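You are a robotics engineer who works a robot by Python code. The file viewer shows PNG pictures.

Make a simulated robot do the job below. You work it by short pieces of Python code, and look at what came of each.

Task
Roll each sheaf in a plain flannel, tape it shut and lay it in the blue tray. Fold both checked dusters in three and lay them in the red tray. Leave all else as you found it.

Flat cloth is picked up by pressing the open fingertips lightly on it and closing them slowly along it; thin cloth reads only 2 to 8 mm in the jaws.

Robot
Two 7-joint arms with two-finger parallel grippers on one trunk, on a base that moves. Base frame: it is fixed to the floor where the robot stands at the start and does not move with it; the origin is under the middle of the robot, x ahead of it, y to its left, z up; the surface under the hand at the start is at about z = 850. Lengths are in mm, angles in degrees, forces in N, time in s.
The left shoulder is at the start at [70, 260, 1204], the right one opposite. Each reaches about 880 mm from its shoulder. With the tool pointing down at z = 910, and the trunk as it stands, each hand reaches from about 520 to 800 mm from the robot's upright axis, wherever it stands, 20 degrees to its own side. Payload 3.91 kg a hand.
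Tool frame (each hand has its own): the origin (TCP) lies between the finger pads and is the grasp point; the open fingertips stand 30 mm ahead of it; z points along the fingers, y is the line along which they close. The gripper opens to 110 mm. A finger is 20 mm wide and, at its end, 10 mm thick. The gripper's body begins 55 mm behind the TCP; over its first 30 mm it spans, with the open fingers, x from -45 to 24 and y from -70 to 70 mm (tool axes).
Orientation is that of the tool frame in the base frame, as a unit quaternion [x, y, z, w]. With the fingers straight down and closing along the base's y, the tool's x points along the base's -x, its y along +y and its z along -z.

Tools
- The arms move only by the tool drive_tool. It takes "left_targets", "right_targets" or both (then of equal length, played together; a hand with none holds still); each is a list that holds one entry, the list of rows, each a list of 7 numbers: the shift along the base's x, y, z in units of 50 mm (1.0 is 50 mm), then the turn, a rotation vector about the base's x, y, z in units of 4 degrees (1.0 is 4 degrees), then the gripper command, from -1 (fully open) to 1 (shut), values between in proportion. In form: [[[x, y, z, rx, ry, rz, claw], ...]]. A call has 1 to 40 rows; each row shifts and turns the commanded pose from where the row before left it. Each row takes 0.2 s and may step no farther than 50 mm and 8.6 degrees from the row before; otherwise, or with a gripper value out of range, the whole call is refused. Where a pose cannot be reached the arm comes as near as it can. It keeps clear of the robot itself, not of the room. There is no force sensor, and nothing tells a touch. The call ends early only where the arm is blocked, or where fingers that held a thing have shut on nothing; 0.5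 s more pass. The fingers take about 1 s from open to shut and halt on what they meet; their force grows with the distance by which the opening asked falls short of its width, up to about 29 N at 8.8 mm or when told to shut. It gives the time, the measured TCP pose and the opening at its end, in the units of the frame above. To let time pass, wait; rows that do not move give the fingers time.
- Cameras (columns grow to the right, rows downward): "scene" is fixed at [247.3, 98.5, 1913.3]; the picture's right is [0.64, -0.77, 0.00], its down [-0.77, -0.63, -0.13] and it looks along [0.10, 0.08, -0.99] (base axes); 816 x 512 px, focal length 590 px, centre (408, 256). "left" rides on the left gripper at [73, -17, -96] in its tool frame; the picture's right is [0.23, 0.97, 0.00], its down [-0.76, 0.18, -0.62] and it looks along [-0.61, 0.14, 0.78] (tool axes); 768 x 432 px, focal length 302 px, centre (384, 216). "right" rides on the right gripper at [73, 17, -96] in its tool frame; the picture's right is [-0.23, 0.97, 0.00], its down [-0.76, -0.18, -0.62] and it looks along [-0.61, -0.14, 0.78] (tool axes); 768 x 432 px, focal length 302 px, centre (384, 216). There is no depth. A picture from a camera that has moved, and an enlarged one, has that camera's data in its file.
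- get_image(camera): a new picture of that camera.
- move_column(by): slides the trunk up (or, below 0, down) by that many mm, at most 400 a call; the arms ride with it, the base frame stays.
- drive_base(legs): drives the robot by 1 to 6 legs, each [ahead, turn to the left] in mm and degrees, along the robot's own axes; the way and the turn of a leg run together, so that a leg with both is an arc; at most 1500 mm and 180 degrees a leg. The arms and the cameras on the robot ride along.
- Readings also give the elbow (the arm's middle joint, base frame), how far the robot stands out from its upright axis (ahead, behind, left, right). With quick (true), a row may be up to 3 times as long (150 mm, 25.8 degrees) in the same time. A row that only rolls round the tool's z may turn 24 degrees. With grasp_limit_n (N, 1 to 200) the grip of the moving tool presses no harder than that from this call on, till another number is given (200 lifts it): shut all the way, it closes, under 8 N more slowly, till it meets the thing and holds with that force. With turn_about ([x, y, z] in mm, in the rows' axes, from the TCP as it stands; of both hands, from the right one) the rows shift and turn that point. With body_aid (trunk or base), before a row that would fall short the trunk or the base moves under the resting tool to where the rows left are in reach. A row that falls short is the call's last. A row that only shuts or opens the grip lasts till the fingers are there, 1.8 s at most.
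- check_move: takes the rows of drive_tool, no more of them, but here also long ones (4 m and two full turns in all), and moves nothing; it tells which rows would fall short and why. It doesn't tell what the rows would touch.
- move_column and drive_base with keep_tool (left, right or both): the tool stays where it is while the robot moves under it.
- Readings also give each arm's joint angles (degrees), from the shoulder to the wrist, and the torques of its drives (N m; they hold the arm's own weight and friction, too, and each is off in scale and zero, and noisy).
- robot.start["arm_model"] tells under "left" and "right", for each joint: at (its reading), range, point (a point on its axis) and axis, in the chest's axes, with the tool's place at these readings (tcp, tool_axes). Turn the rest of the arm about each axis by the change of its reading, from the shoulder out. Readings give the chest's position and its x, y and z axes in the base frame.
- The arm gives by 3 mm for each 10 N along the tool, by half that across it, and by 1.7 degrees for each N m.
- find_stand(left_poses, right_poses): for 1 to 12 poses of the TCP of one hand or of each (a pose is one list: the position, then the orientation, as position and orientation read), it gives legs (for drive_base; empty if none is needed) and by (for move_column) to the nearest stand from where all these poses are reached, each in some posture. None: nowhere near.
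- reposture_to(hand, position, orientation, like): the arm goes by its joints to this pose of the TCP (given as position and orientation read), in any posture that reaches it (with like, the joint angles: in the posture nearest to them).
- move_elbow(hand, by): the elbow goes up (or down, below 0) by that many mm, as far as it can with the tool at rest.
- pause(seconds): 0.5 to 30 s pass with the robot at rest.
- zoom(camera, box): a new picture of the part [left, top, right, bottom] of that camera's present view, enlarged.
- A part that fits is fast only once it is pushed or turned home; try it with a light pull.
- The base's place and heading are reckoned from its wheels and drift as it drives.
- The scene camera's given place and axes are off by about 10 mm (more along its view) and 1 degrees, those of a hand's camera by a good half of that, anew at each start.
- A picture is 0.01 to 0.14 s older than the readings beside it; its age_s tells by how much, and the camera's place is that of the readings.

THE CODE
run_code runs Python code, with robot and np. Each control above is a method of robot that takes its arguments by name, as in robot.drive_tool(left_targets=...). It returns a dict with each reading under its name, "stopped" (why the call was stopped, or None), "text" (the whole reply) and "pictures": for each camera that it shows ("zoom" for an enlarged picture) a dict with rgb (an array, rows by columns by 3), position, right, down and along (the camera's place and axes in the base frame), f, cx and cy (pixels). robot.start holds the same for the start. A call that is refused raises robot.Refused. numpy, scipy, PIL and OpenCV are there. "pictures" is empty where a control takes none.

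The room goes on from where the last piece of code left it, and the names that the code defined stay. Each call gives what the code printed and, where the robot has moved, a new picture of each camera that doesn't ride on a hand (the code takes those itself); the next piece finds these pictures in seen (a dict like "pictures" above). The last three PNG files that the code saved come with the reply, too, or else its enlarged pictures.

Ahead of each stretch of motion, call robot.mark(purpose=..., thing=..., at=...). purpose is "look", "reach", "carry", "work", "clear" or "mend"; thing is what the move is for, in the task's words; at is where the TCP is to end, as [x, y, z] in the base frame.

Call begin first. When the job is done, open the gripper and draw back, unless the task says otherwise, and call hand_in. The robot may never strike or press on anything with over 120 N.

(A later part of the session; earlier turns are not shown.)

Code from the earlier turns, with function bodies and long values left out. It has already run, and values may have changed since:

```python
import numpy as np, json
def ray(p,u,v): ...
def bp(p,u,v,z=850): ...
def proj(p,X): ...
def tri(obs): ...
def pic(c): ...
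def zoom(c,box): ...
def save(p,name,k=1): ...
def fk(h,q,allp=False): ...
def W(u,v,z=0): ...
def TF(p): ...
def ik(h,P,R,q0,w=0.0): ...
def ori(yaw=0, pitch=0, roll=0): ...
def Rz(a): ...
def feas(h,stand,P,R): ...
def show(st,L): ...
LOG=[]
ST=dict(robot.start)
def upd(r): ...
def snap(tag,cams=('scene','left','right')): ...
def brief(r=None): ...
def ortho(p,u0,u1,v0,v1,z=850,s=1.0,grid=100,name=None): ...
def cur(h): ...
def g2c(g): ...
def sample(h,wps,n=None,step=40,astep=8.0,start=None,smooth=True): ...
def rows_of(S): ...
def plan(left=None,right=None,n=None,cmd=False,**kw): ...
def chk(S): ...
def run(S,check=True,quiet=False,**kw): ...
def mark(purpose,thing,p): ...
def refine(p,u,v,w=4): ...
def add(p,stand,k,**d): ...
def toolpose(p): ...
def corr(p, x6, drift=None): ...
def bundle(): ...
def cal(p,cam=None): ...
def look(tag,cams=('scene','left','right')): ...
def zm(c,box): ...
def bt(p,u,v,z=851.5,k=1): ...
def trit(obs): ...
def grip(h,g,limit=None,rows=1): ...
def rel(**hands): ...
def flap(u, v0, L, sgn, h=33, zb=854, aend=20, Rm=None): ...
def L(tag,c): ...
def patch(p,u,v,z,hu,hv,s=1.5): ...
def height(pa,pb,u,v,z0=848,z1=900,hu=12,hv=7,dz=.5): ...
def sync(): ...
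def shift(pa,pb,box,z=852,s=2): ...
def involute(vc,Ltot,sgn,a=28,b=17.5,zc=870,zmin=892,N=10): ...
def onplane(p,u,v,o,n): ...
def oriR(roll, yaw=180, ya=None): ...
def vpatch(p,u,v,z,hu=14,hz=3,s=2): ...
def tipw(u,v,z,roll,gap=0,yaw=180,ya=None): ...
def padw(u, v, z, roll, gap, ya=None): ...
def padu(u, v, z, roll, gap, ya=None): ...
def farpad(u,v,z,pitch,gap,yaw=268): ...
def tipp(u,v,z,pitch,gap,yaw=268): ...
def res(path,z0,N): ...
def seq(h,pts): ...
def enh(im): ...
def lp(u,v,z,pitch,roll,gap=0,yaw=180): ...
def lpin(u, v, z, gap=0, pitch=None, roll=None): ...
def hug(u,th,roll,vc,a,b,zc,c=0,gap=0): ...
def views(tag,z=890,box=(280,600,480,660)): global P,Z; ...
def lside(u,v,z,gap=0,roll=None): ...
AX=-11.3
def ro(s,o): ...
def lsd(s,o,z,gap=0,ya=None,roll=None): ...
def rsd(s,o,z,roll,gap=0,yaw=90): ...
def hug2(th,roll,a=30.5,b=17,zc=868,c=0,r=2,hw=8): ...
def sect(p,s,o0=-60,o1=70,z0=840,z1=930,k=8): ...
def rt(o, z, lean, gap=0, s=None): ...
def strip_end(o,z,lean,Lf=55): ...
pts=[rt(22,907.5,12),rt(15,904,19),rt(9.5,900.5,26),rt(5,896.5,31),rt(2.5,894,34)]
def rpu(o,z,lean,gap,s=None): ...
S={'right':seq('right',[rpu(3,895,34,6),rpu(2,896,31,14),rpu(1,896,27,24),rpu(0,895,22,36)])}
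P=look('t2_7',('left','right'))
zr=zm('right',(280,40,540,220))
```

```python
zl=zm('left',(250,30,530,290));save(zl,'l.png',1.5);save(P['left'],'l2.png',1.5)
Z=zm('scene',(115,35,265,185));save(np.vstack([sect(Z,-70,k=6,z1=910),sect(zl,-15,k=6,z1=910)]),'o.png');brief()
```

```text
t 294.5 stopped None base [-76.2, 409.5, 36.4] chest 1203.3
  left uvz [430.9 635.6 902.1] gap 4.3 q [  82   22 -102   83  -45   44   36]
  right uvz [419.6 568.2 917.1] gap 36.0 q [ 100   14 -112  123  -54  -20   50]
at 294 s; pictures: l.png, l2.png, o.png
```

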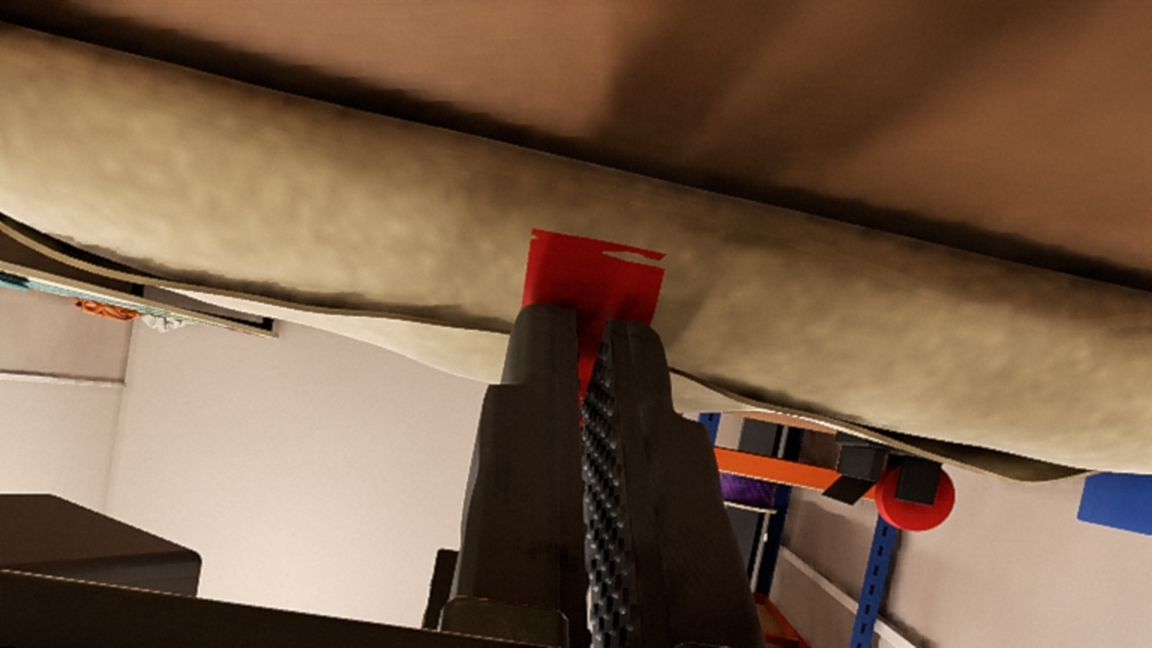

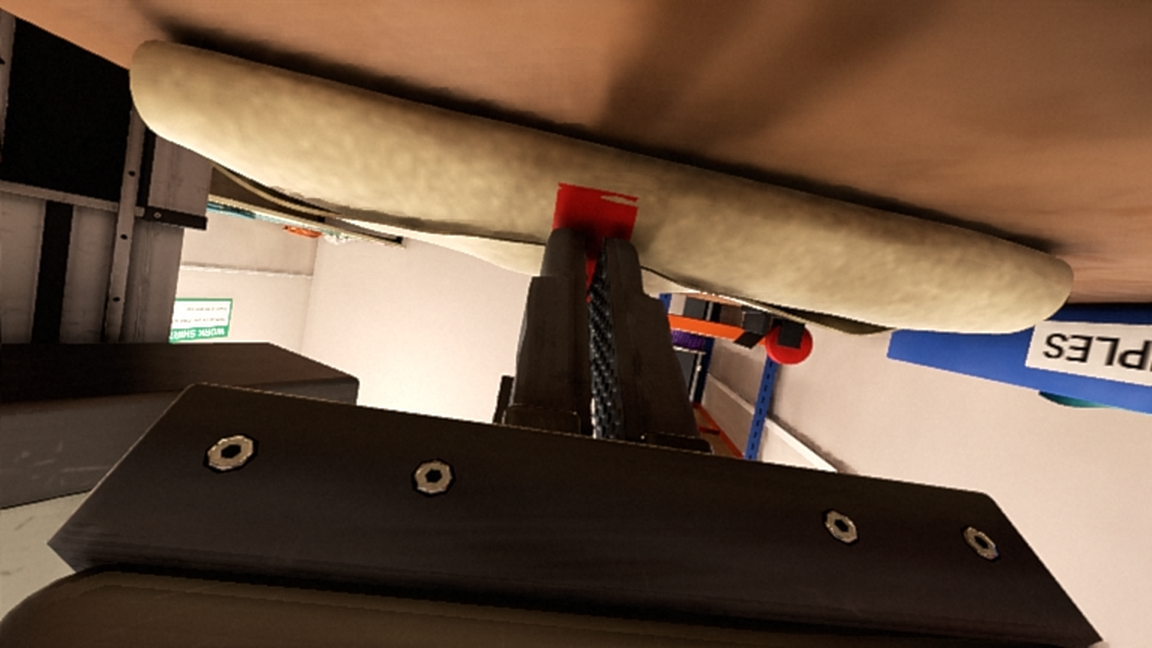

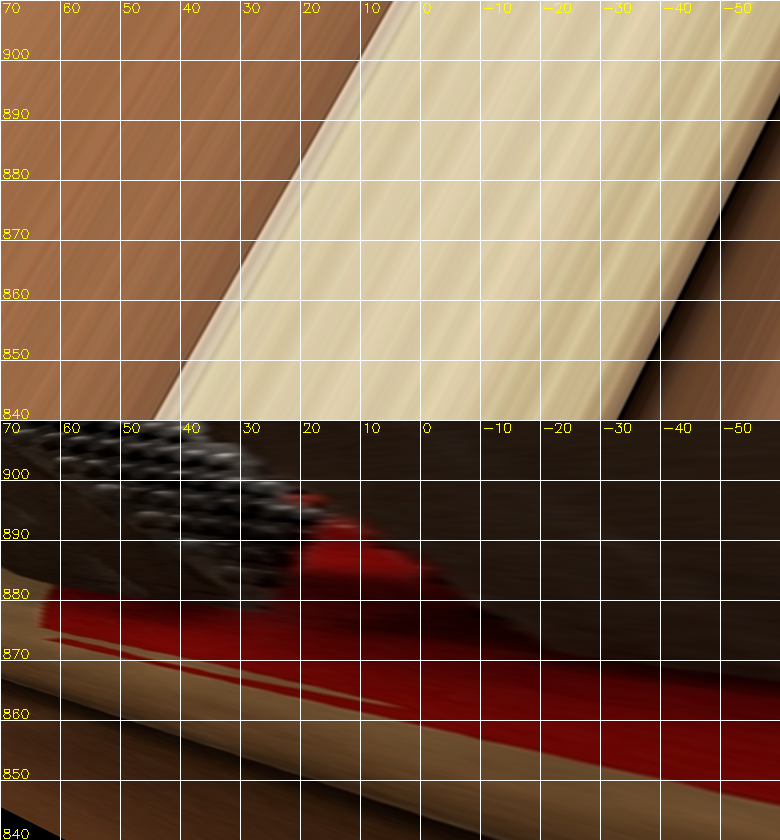

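```python
mark('work','tape smoothed down',rpu(-6,884,22,36)[0])
Rp=[rpu(-7,889,22,40),rpu(-15,886,22,42),rpu(-25,883.5,22,42),rpu(-26,880.5,22,42),rpu(-18,881.8,22,40),rpu(-9,882.8,22,38)]
Lp=[lsd(-17.5,21.5,877,4,roll=-56)]*2+[lsd(-17.5,32,884,4,roll=-56),lsd(-17.5,55,900,4,roll=-56),lsd(-17.5,80,916,4,roll=-54),lsd(-17.5,100,930,4,roll=-50)]
S={'right':seq('right',Rp),'left':seq('left',Lp)};print(chk(S));run(S)
P=look('t2_8',('left','right'));zr=zm('right',(240,0,560,240));save(zr,'r.png',1.5);save(P['left'],'l.png',1.5)
Z=zm('scene',(115,35,265,185));save(np.vstack([sect(Z,-70,k=5,z1=910),sect(P['left'],-15,k=5,z1=910),sect(zr,-5,k=5,z1=910)]),'o.png')
```

```text
every row is in reach
right rows 6 at [417.7 558.3 904.7] err [-0.2 -0.5  1.2] [0.  0.1 0. ] gap 38.2 q [  98   15 -112  124  -54  -22   50]
left rows 6 at [445.7 710.5 957.5] err [-0.1 -0.7  1.1] [-0.1  0.3 -0. ] gap 4.3 q [  92   25 -106   79  -52   51   31]
at 296 s; pictures: scene, r.png, l.png, o.png
```

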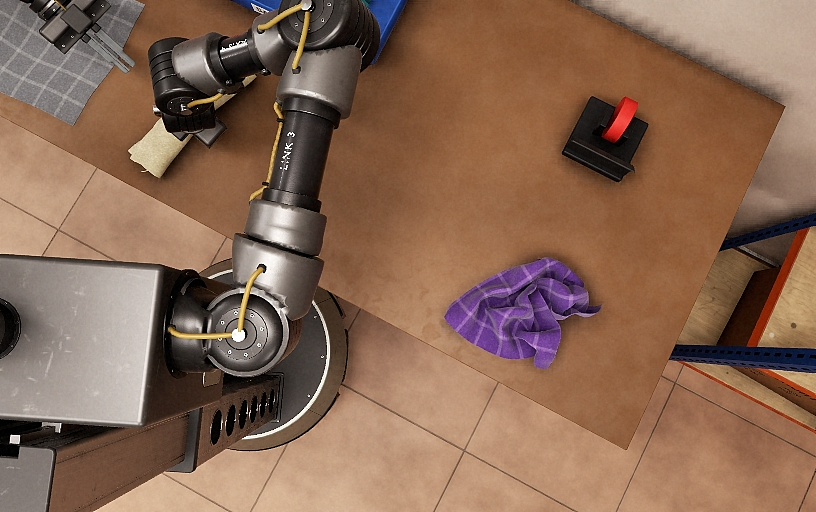

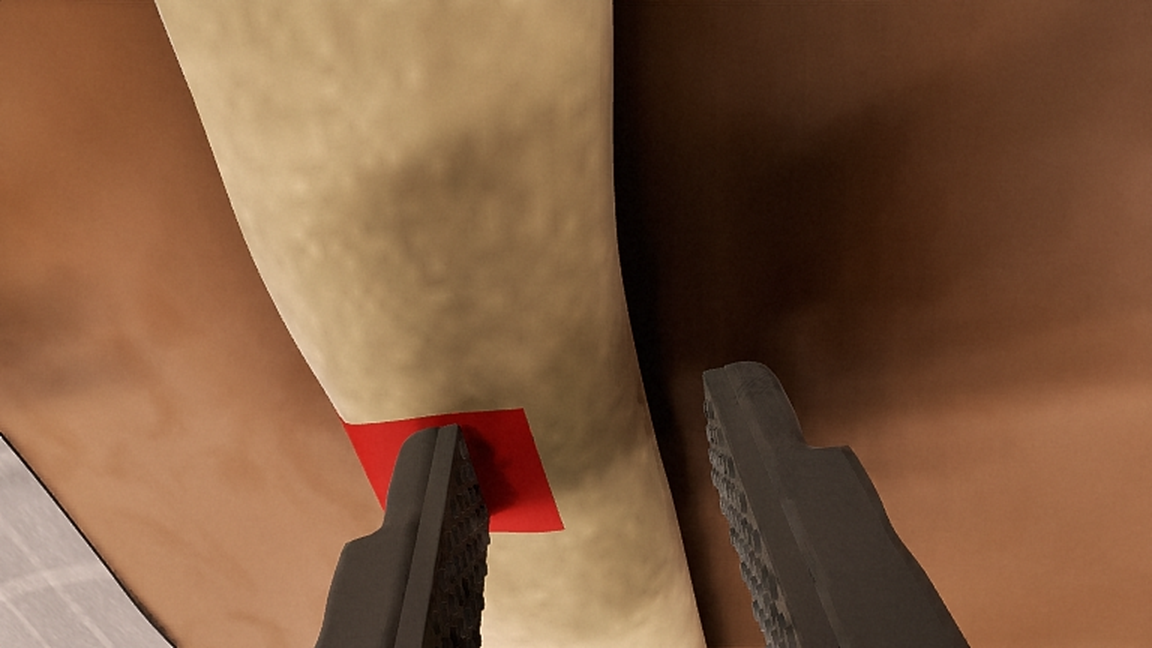

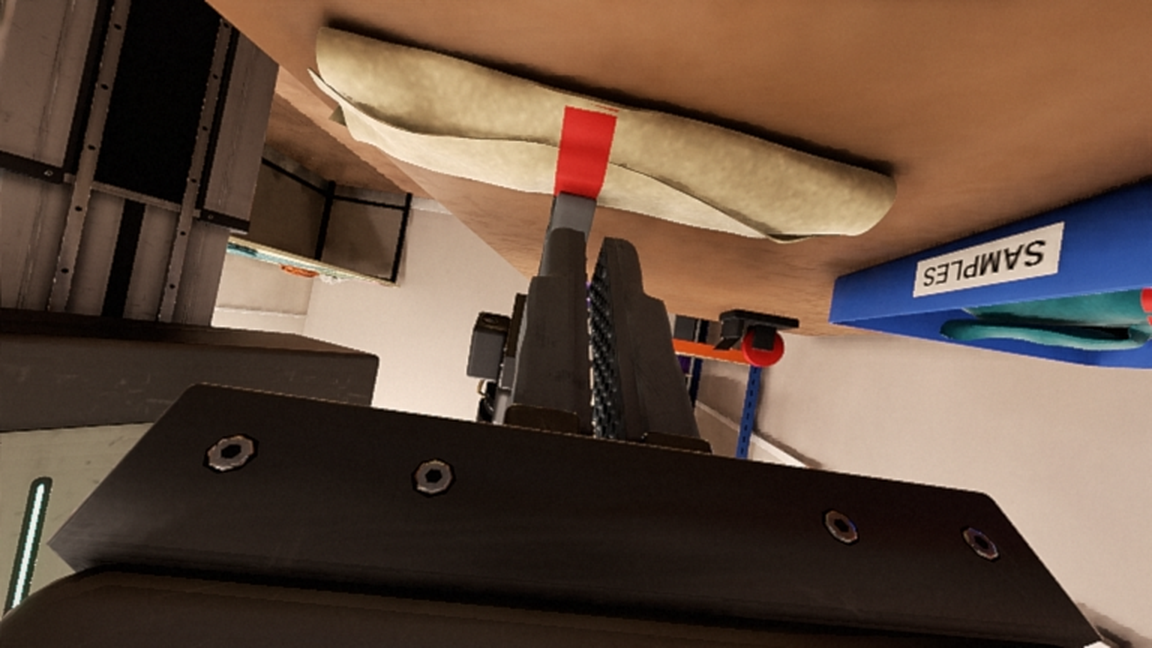

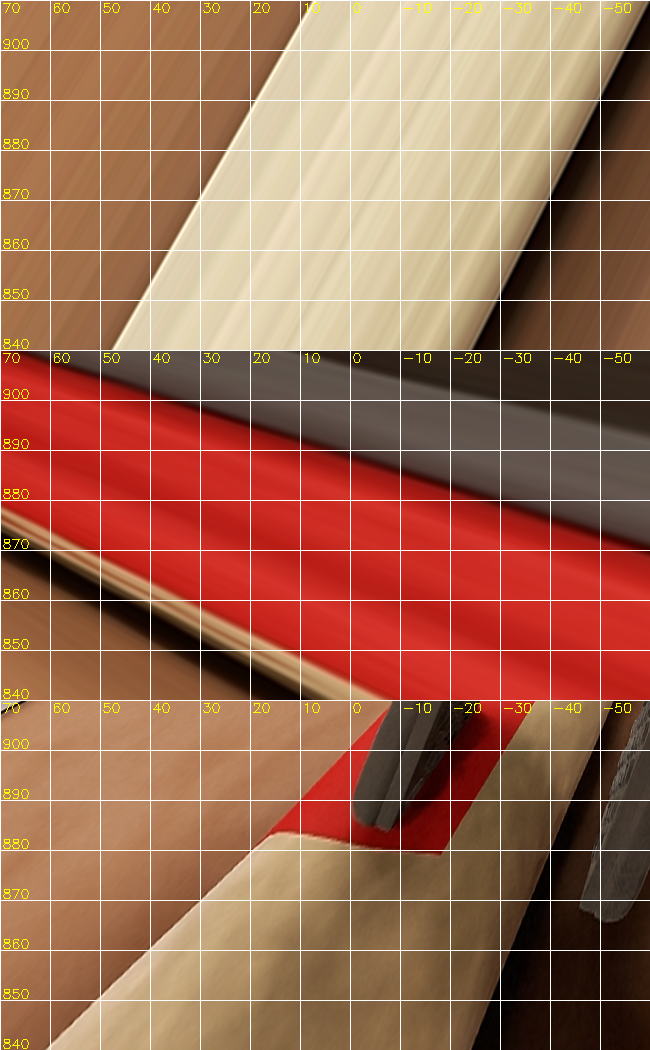

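```python
def lv(s,o,z,gap): return (np.r_[ro(s,o),z],Rz(AX)@ori(180),gap)
mark('reach','cream parcel',lv(-15,-3,886,0)[0])
S=plan(right=[rpu(-14,900,21,40),((440,500,975),ori(172,0,10),40),((490,370,1010),ori(180),40)],
       left=[((440,715,985),Rz(AX)@ori(235,0,-30),30),((428,650,975),Rz(AX)@ori(198,0,-8),65),lv(-15,-3,935,84)],cmd=True)
print(len(S['left']),chk(S));run(S)
P=look('p2_0',('left','right'));save(P['left'],'l.png',1.5)
Z=zm('scene',(115,35,265,185));save(np.vstack([sect(Z,-80,k=5,z1=910),sect(P['left'],-5,k=5,z1=910)]),'o2.png')
for p in LOG[-130:]:
    if p['cam']!='scene':
        q=TF(p['st'][p['cam']+'_position'])
        if q[0]>640 and q[1]>300: print(p['tag'],p['cam'],q.round(),p['st']['t'])
ortho(L('c2_0','right'),640,960,300,780,z=868,s=2,grid=50,name='o.png')
print({k:v for k,v in ST.items() if 'out' in k or 'stands' in k})
```

```text
14 every row is in reach
left rows 13 at [425.3 590.8 935.8] err [ 0.6 -2.2  0.8] [-0.  -0.1  0.3] gap 84.2 q [ 113   -7 -123  101  -51   16  -18]
right rows 13 at [ 491.   369.1 1011. ] err [ 1.  -0.9  1. ] [-0.1  0.  -0.2] gap 41.0 q [ 120   36 -116  130  -69   13   26]
tray1 left [813. 542. 915.] 118.6
tray2 left [ 771.  521. 1021.] 123.8
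tray3 left [834. 468. 963.] 125.7
tray4 left [742. 469. 924.] 130.6
tray5 left [846. 474. 956.] 132.4
tray6 left [810. 474. 929.] 146.6
tray7 left [ 763.  510. 1011.] 150.0
tray8 left [839. 446. 950.] 152.2
tray9 left [803. 428. 923.] 159.5
tray10 left [765. 440. 920.] 161.9
tray11 left [ 739.  479. 1030.] 163.4
orange1 right [700. 305. 965.] 177.3
c2_0 right [700. 305. 965.] 177.3
{'stands out': [550.0, 280.0, 320.0, 540.0], "left joints allow a turn about the tool's z of": [160.0, -200.0], "right joints allow a turn about the tool's z of": [140.0, -190.0]}
at 300 s; pictures: scene, l.png, o2.png, o.png
```

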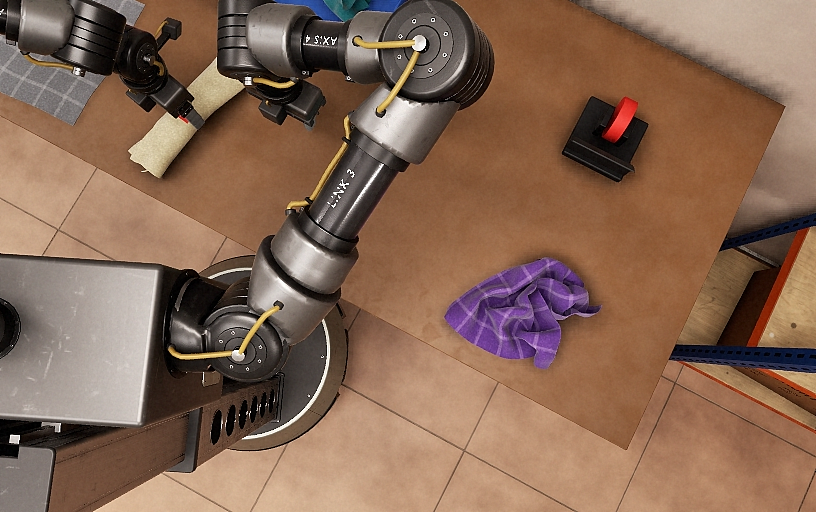

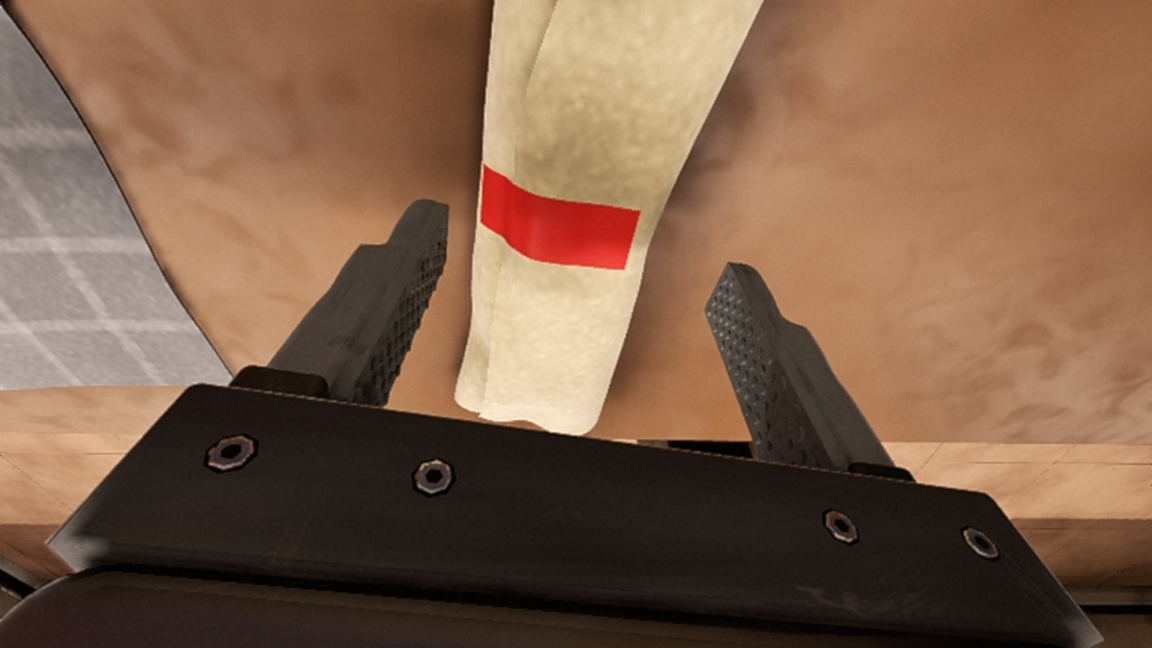

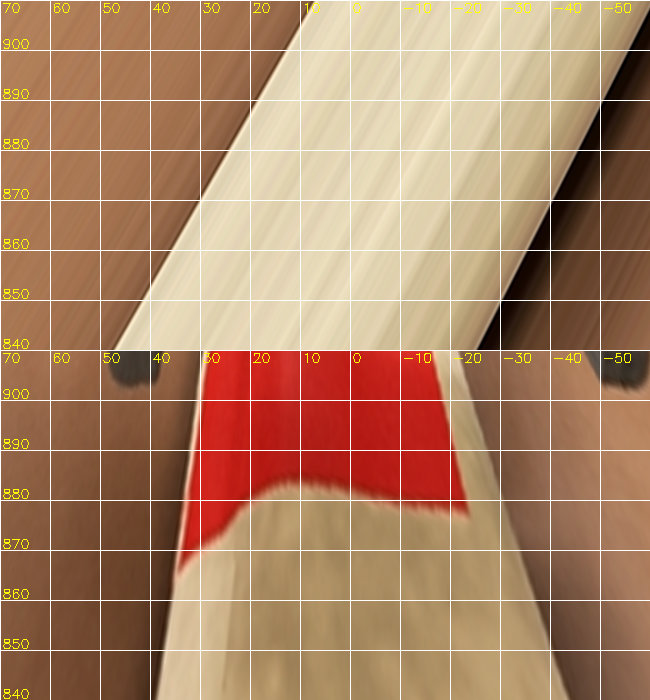

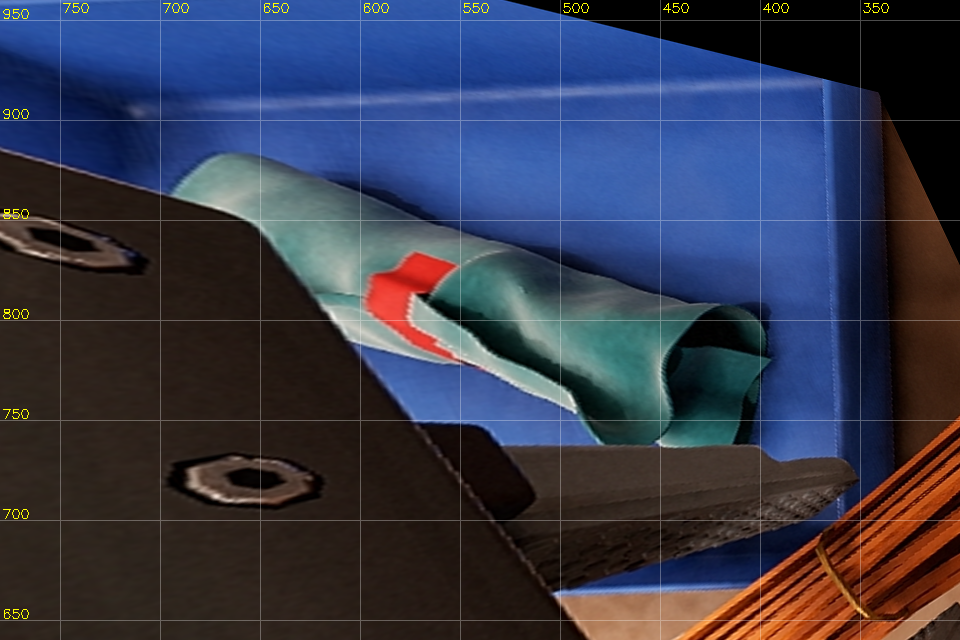

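```python
S=plan(left=[lv(-16,2,905,86),lv(-16,2,885.5,86)],cmd=True,n=3);run(S)
grip('left',0,12)
mark('carry','cream parcel to the blue tray',(742,605,891))
S=plan(left=[lv(-16,2,905,0),(np.r_[ro(10,2),965],Rz(AX)@ori(176),0)],cmd=True,n=4);run(S)
P=look('p2_1',('left','right'));save(P['left'],'l.png',1.5);save(P['right'],'r.png',1.5)
ortho(L('tray11','left'),640,960,300,780,z=868,s=2,grid=50,name='o.png')
```

```text
left rows 3 at [424.3 596.9 886.6] err [-0.4 -1.2  1.1] [-0.  -0.1  0.3] gap 84.2 q [ 107   -8 -126   99  -50   11  -20]
gap [51.8] None
left rows 4 at [450.2 591.9 966.6] err [-0.  -1.1  1.6] [0.1 0.1 0.2] gap 51.8 q [ 116   -8 -122   96  -52   22  -26]
at 305 s; pictures: scene, l.png, r.png, o.png
```

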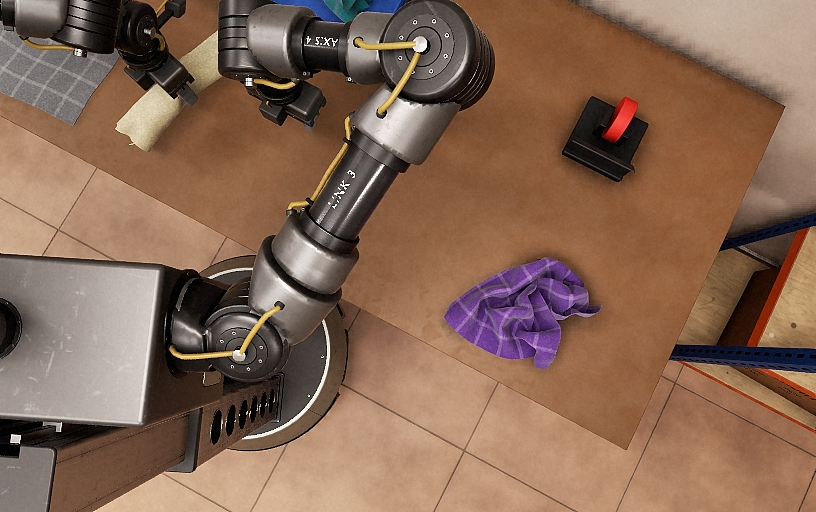

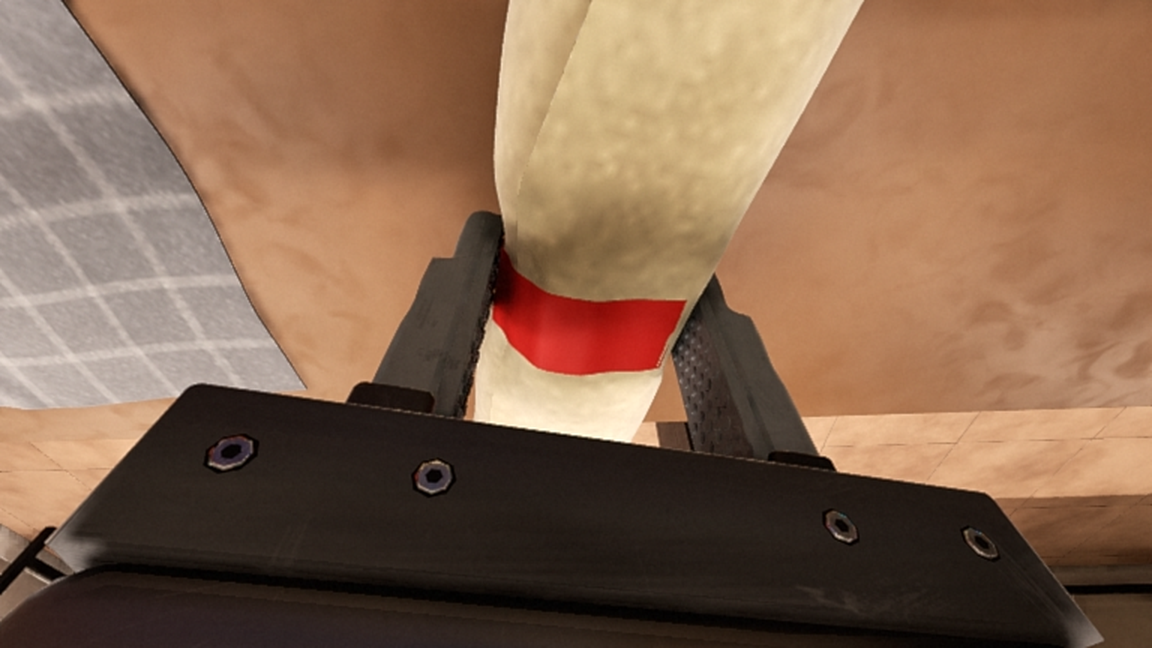

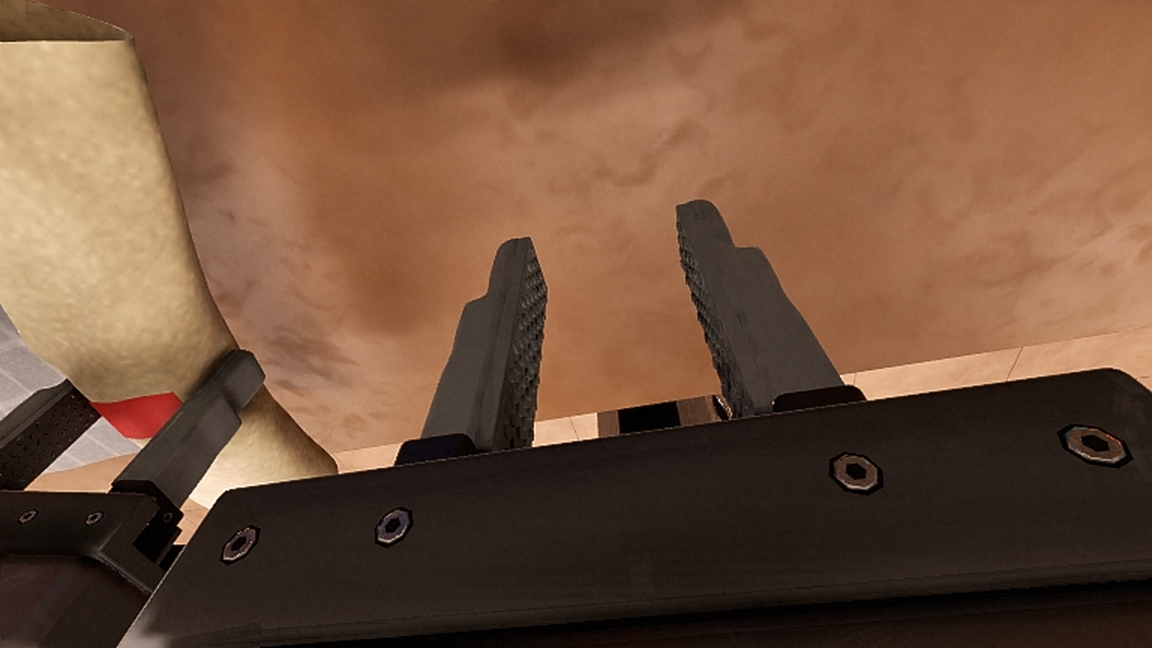

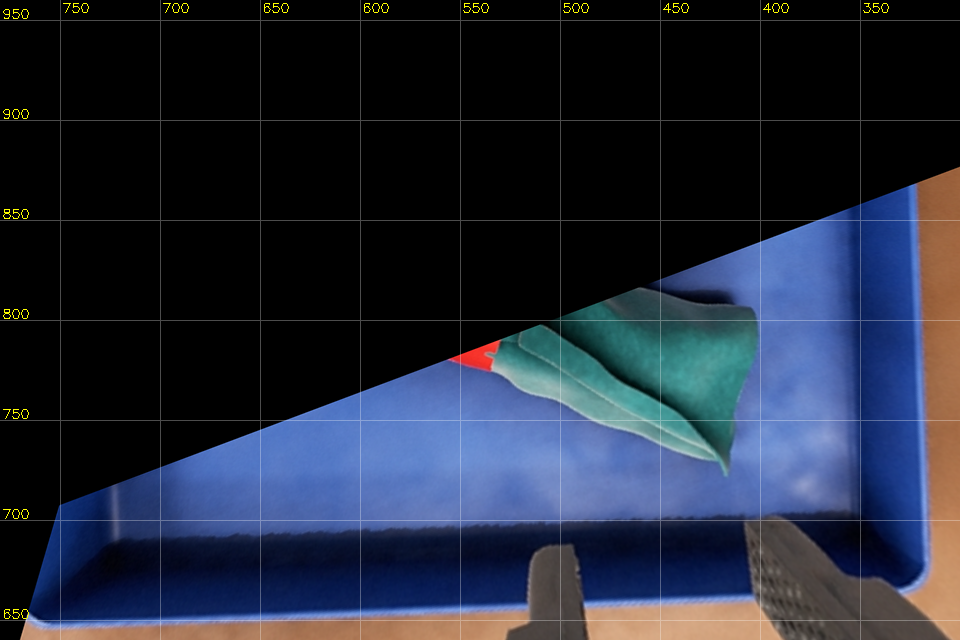

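```python
ZD2=zm('scene',(435,245,615,380));save(ZD2,'s.png',1.7)
ortho(ZD2,280,540,-270,30,z=862,s=4,grid=50,name='o.png')
save(L('orange0','right'),'r.png',1.5)
```

```text
at 305 s; pictures: s.png, o.png, r.png
```

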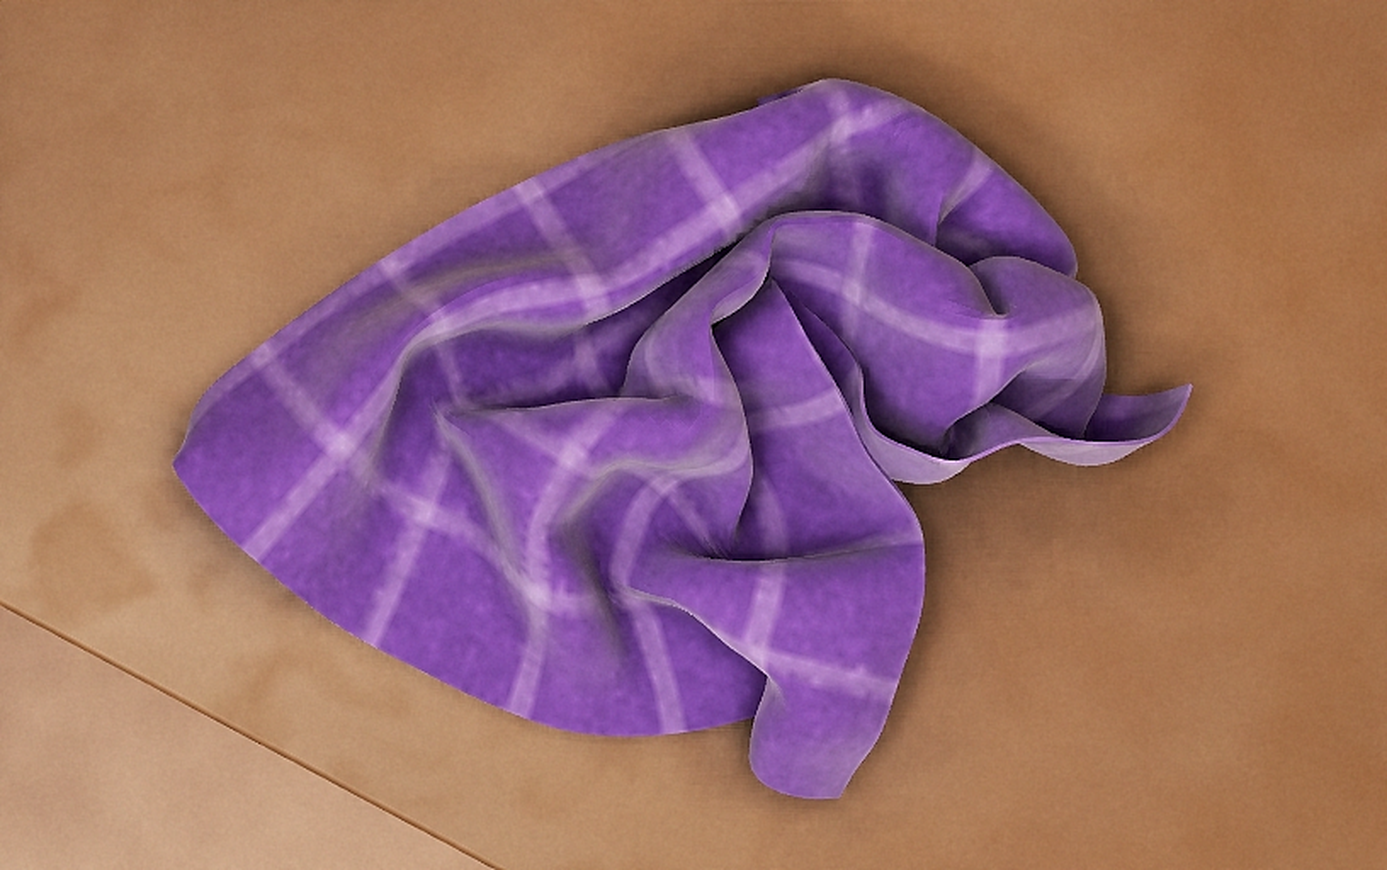

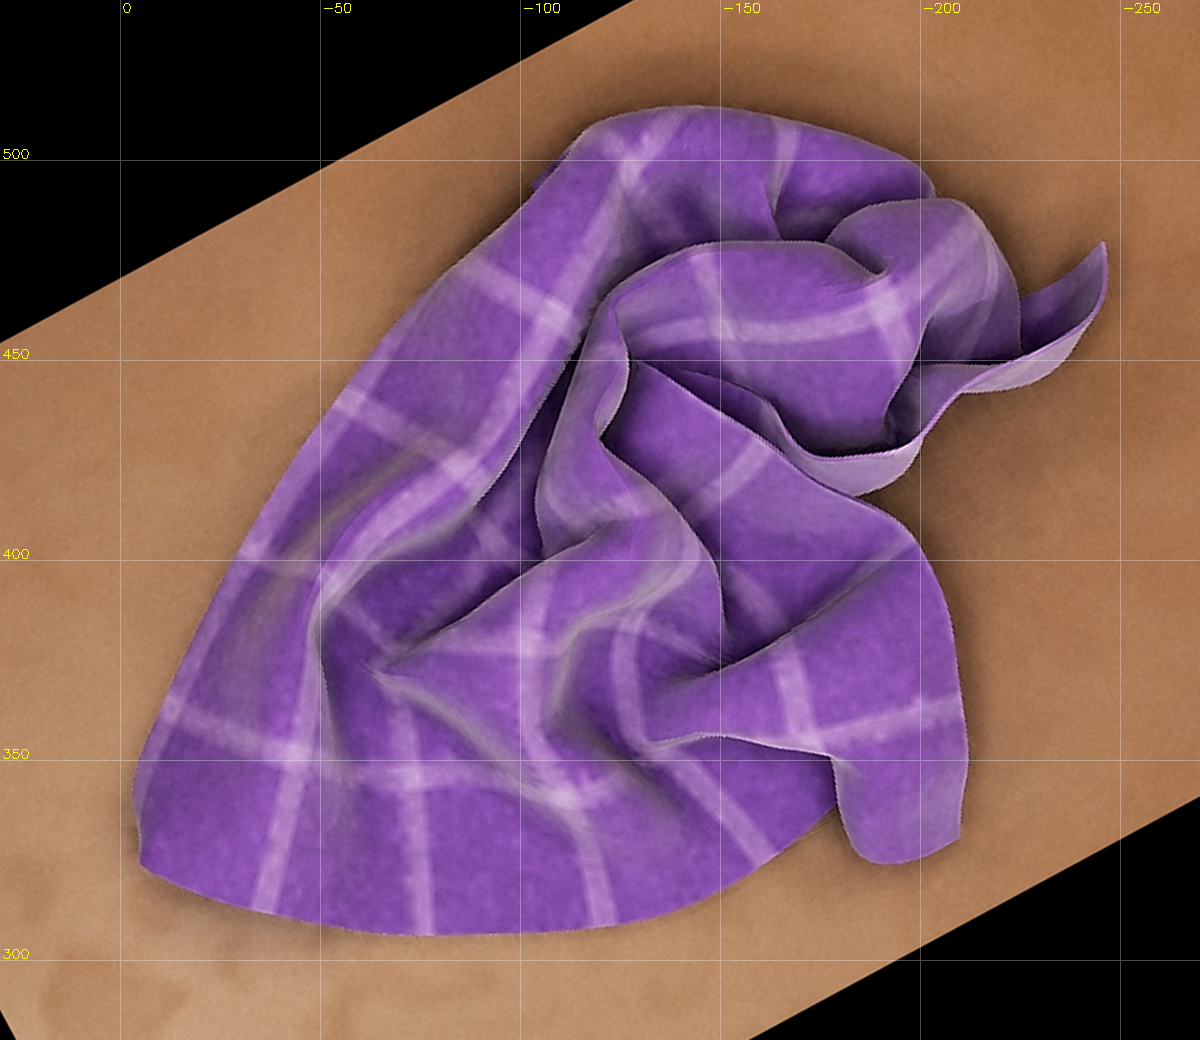

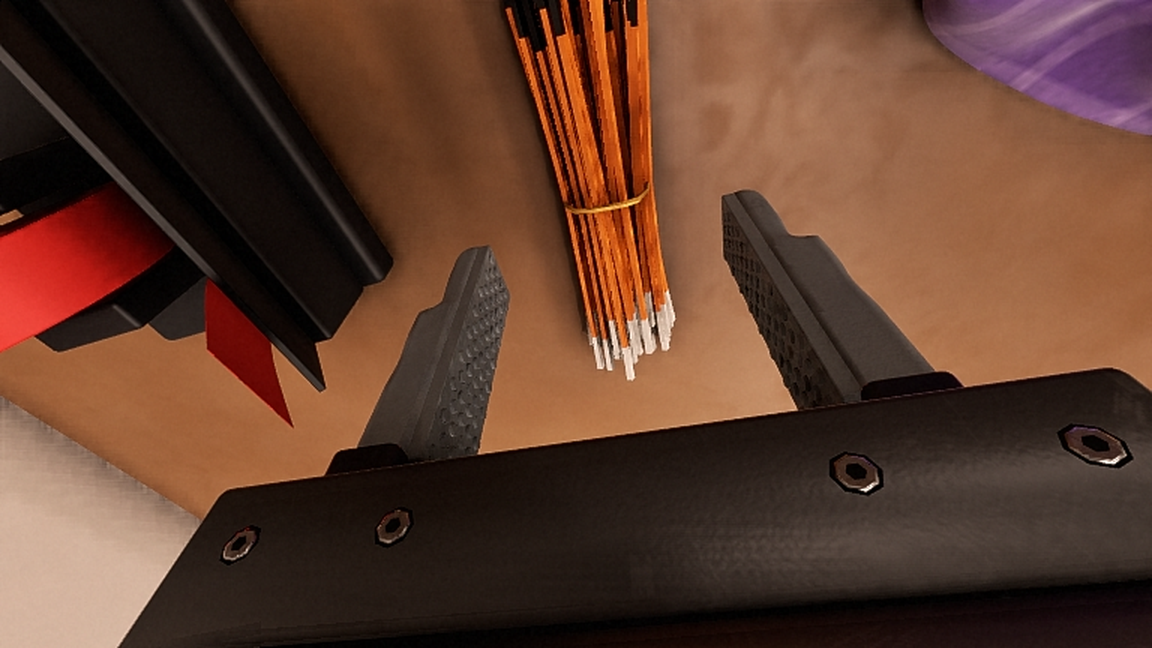

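```python
for hd in(25,0,-25,-45,-55):
    show((7,416,hd,1203),[('hold','left',(590,600,985),ori(130)),('tray','left',(745,605,891),ori(84)),('P1','left',(330,-15,880),ori(135)),('P2','right',(335,-200,885),ori(135))])
show((7,230,-45,1203),[('P3','left',(470,-240,900),ori(135)),('P2','right',(335,-200,885),ori(135))])
G=[p for p in LOG if p['cam']=='left' and TF(p['st']['left_position'])[1]>900];print([(p['tag'],TF(p['st']['left_position']).round()) for p in G])
save(np.hstack([zm('right',(0,0,768,432))['rgb']]),'r.png')
ortho(L('c2_0','left'),270,620,740,1180,z=852,s=2.2,grid=50,name='o.png')
```

```text
stand (7, 416, 25, 1203)
  hold             l --
  tray             l --
  P1               l --
  P2               r  22 [  48  125 -103  107  -37    9  -36] [ 185 -149 1329]
stand (7, 416, 0, 1203)
  hold             l  12 [ 108   19 -115   86  -72   19  -74] [ 430  771 1306]
  tray             l  19 [ 70  -3  -1  21 -22 -91 109] [ 443  653 1105]
  P1               l --
  P2               r   5 [ 63  90 -74 102 -79  -2 -33] [ 107 -223 1197]
stand (7, 416, -25, 1203)
  hold             l   5 [ 116   58 -118  115  -79   10  -61] [ 496  814 1288]
  tray             l  13 [  97   44 -118   65  -71   14 -139] [ 547  720 1223]
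  P1               l --
  P2               r  11 [  95   46 -111   82  -73    5  -34] [ 108 -199 1215]
stand (7, 416, -45, 1203)
  hold             l  15 [  3 119 -26 129 -55  10 -60] [ 491  775 1379]
  tray             l   5 [  94   81 -106   83  -79    2 -139] [ 564  748 1202]
  P1               l   7 [  93  -16 -111   60  -72   13  -12] [ 397  205 1209]
  P2               r  10 [  91    8 -113   45  -74   17  -51] [ 121 -104 1200]
stand (7, 416, -55, 1203)
  hold             l  12 [ 31 125 -58 132 -55   9 -66] [ 477  765 1378]
  tray             l  35 [ -10  112  -40   94  -38   18 -124] [ 580  677 1319]
  P1               l  14 [  94   -1 -111   78  -70    8    0] [ 446  178 1219]
  P2               r   2 [ 71 -21  -5  16  56 -87 135] [ 142    6 1116]
stand (7, 230, -45, 1203)
  P3               l --
  P2               r  14 [  95    7 -111   86  -70    7  -11] [ 128 -283 1227]
[('orange1', array([ 364., 1055., 1030.])), ('c2_0', array([ 364., 1055., 1030.]))]
at 305 s; pictures: r.png, o.png
```

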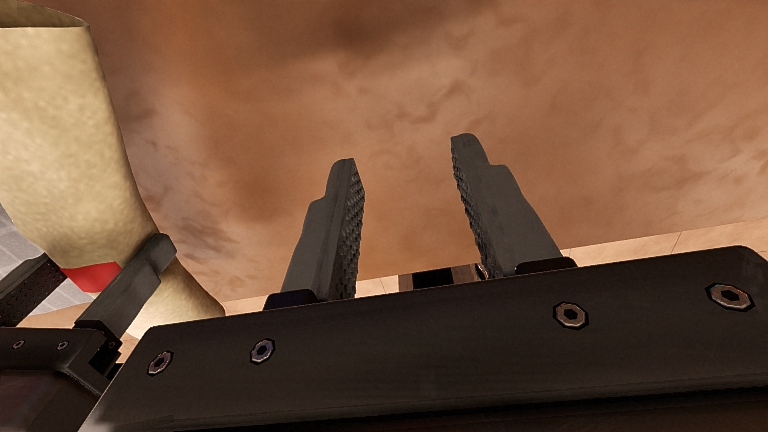

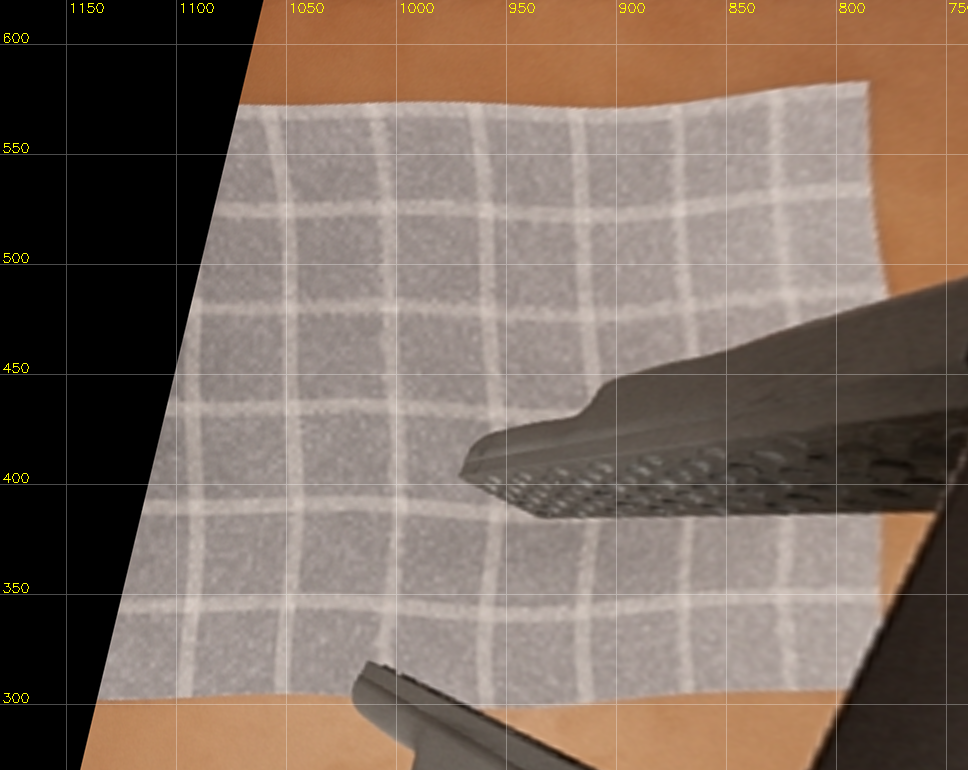

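```python
mark('carry','cream parcel to the blue tray',(745,605,891))
r=upd(robot.drive_base(legs=[[0,-42]]));sync();brief()
S=plan(left=[((620,450,980),ori(105),0),((735,590,975),ori(86),0),((745,603,955),ori(84),0)],cmd=True)
print(len(S['left']),chk(S));run(S)
P=look('p2_2',('left','right'));save(P['left'],'l.png',1.5);save(P['right'],'r.png',1.5)
ortho(P['left'],640,900,380,790,z=858,s=2.5,grid=50,name='o.png')
```

```text
t 314.3 stopped None base [-72.9, 409.2, -5.5] chest 1202.1
  left uvz [456.7 253.9 966.3] gap 51.8 q [ 116   -8 -122   96  -52   22  -26]
  right uvz [ 338.6   60.2 1010.7] gap 41.0 q [ 120   36 -116  131  -69   13   26]
13 every row is in reach
left rows 12 at [745.2 603.5 955.2] err [0.2 0.5 0.2] [ 0.3  0.  -0.3] gap 51.8 q [ 106   27 -132   58  -67   30 -138]
at 318 s; pictures: scene, l.png, r.png, o.png
```

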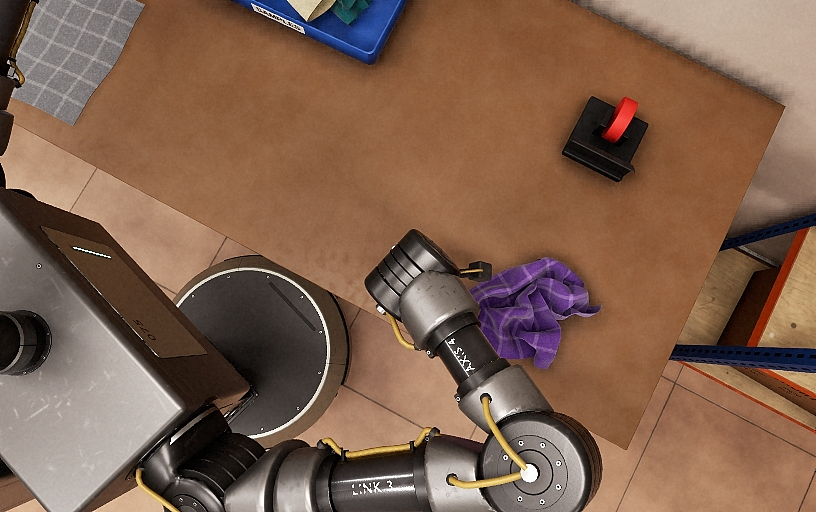

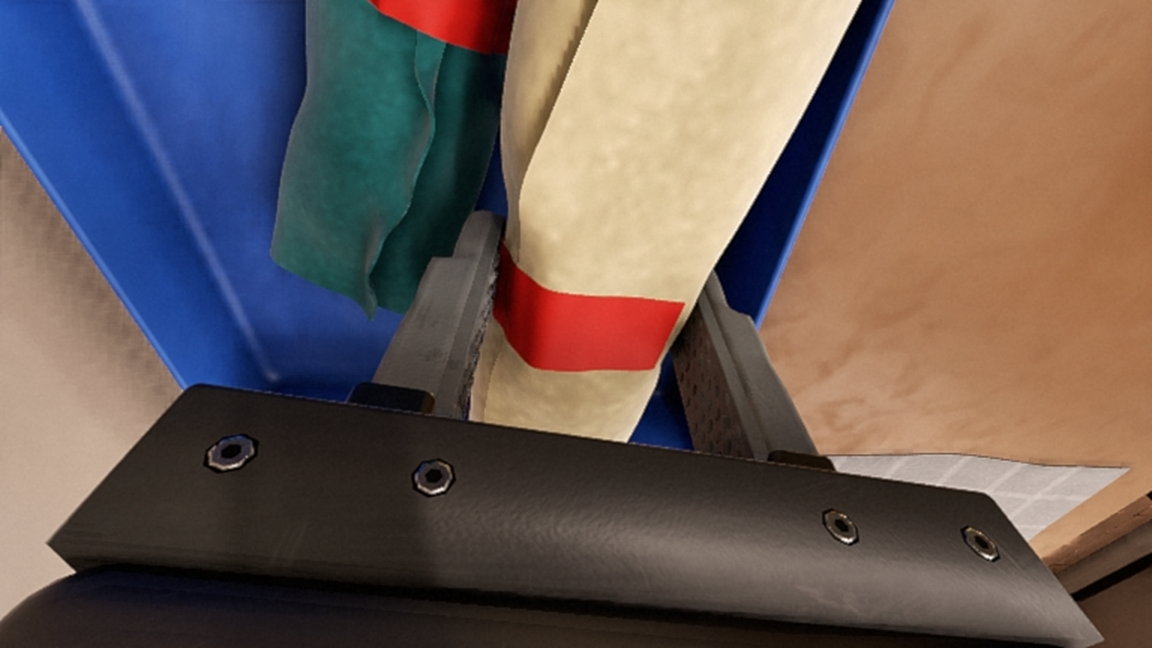

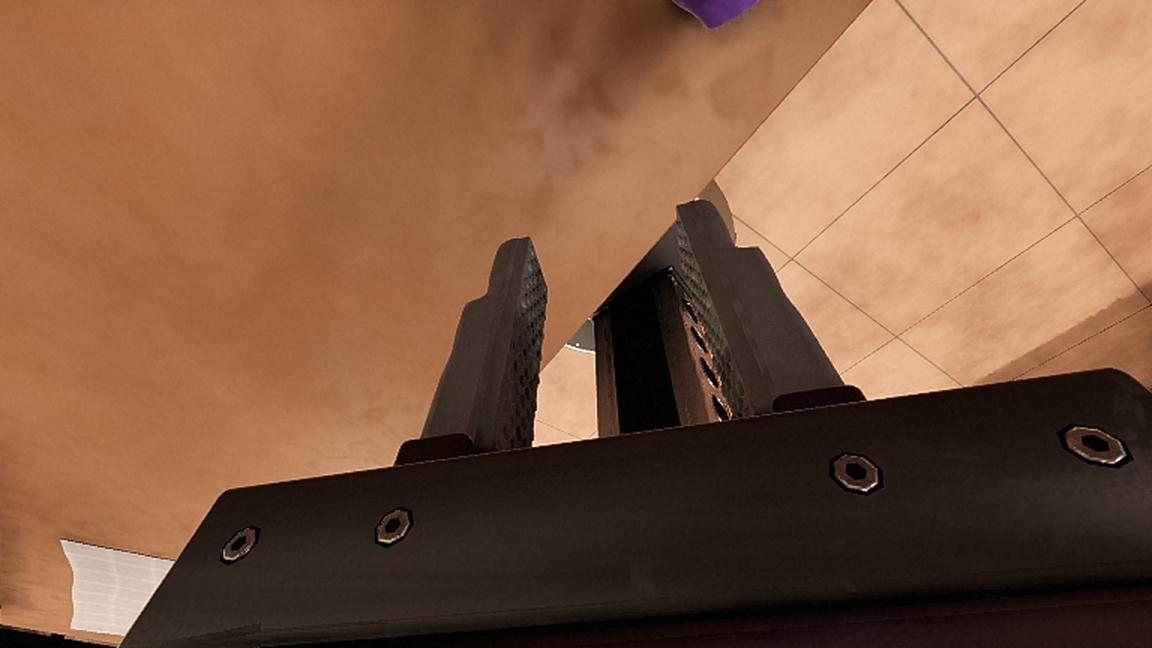

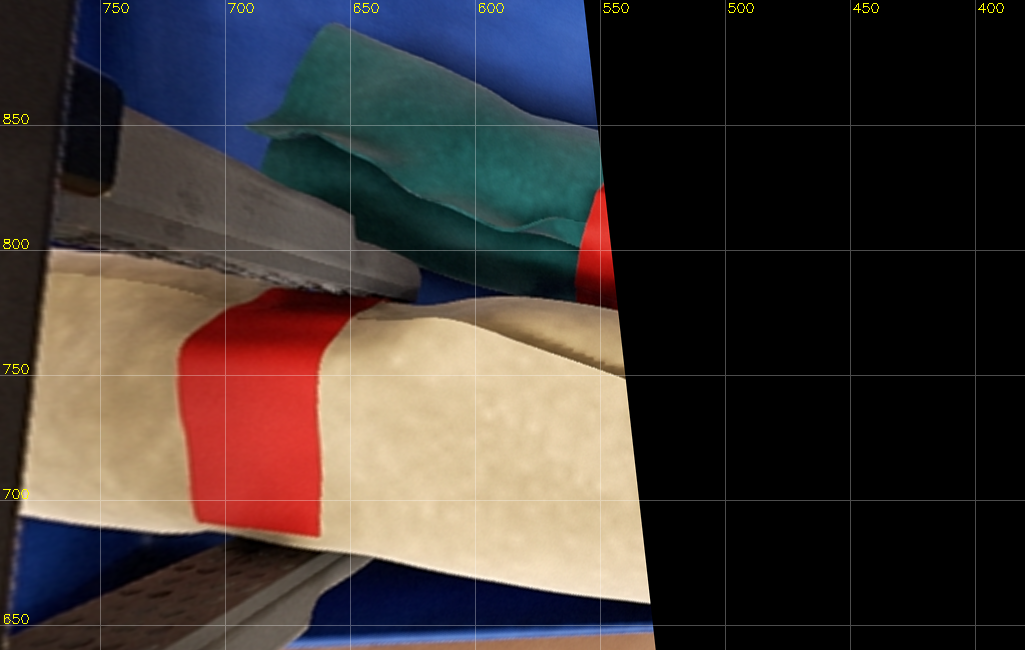

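```python
S=plan(left=[((742,601,925),ori(84),0),((742,600,902),ori(84),0),((742,600,891),ori(84),0)],cmd=True,n=4);run(S)
P=look('p2_3',('left',));save(P['left'],'l.png',1.5)
Z=zm('scene',(230,0,420,80));save(Z,'s.png',1.5)
```

```text
left rows 4 at [742.2 600.9 891.8] err [0.2 0.9 0.8] [ 0.1  0.1 -0.4] gap 51.8 q [  98   27 -128   56  -64   25 -138]
at 319 s; pictures: scene, l.png, s.png
```

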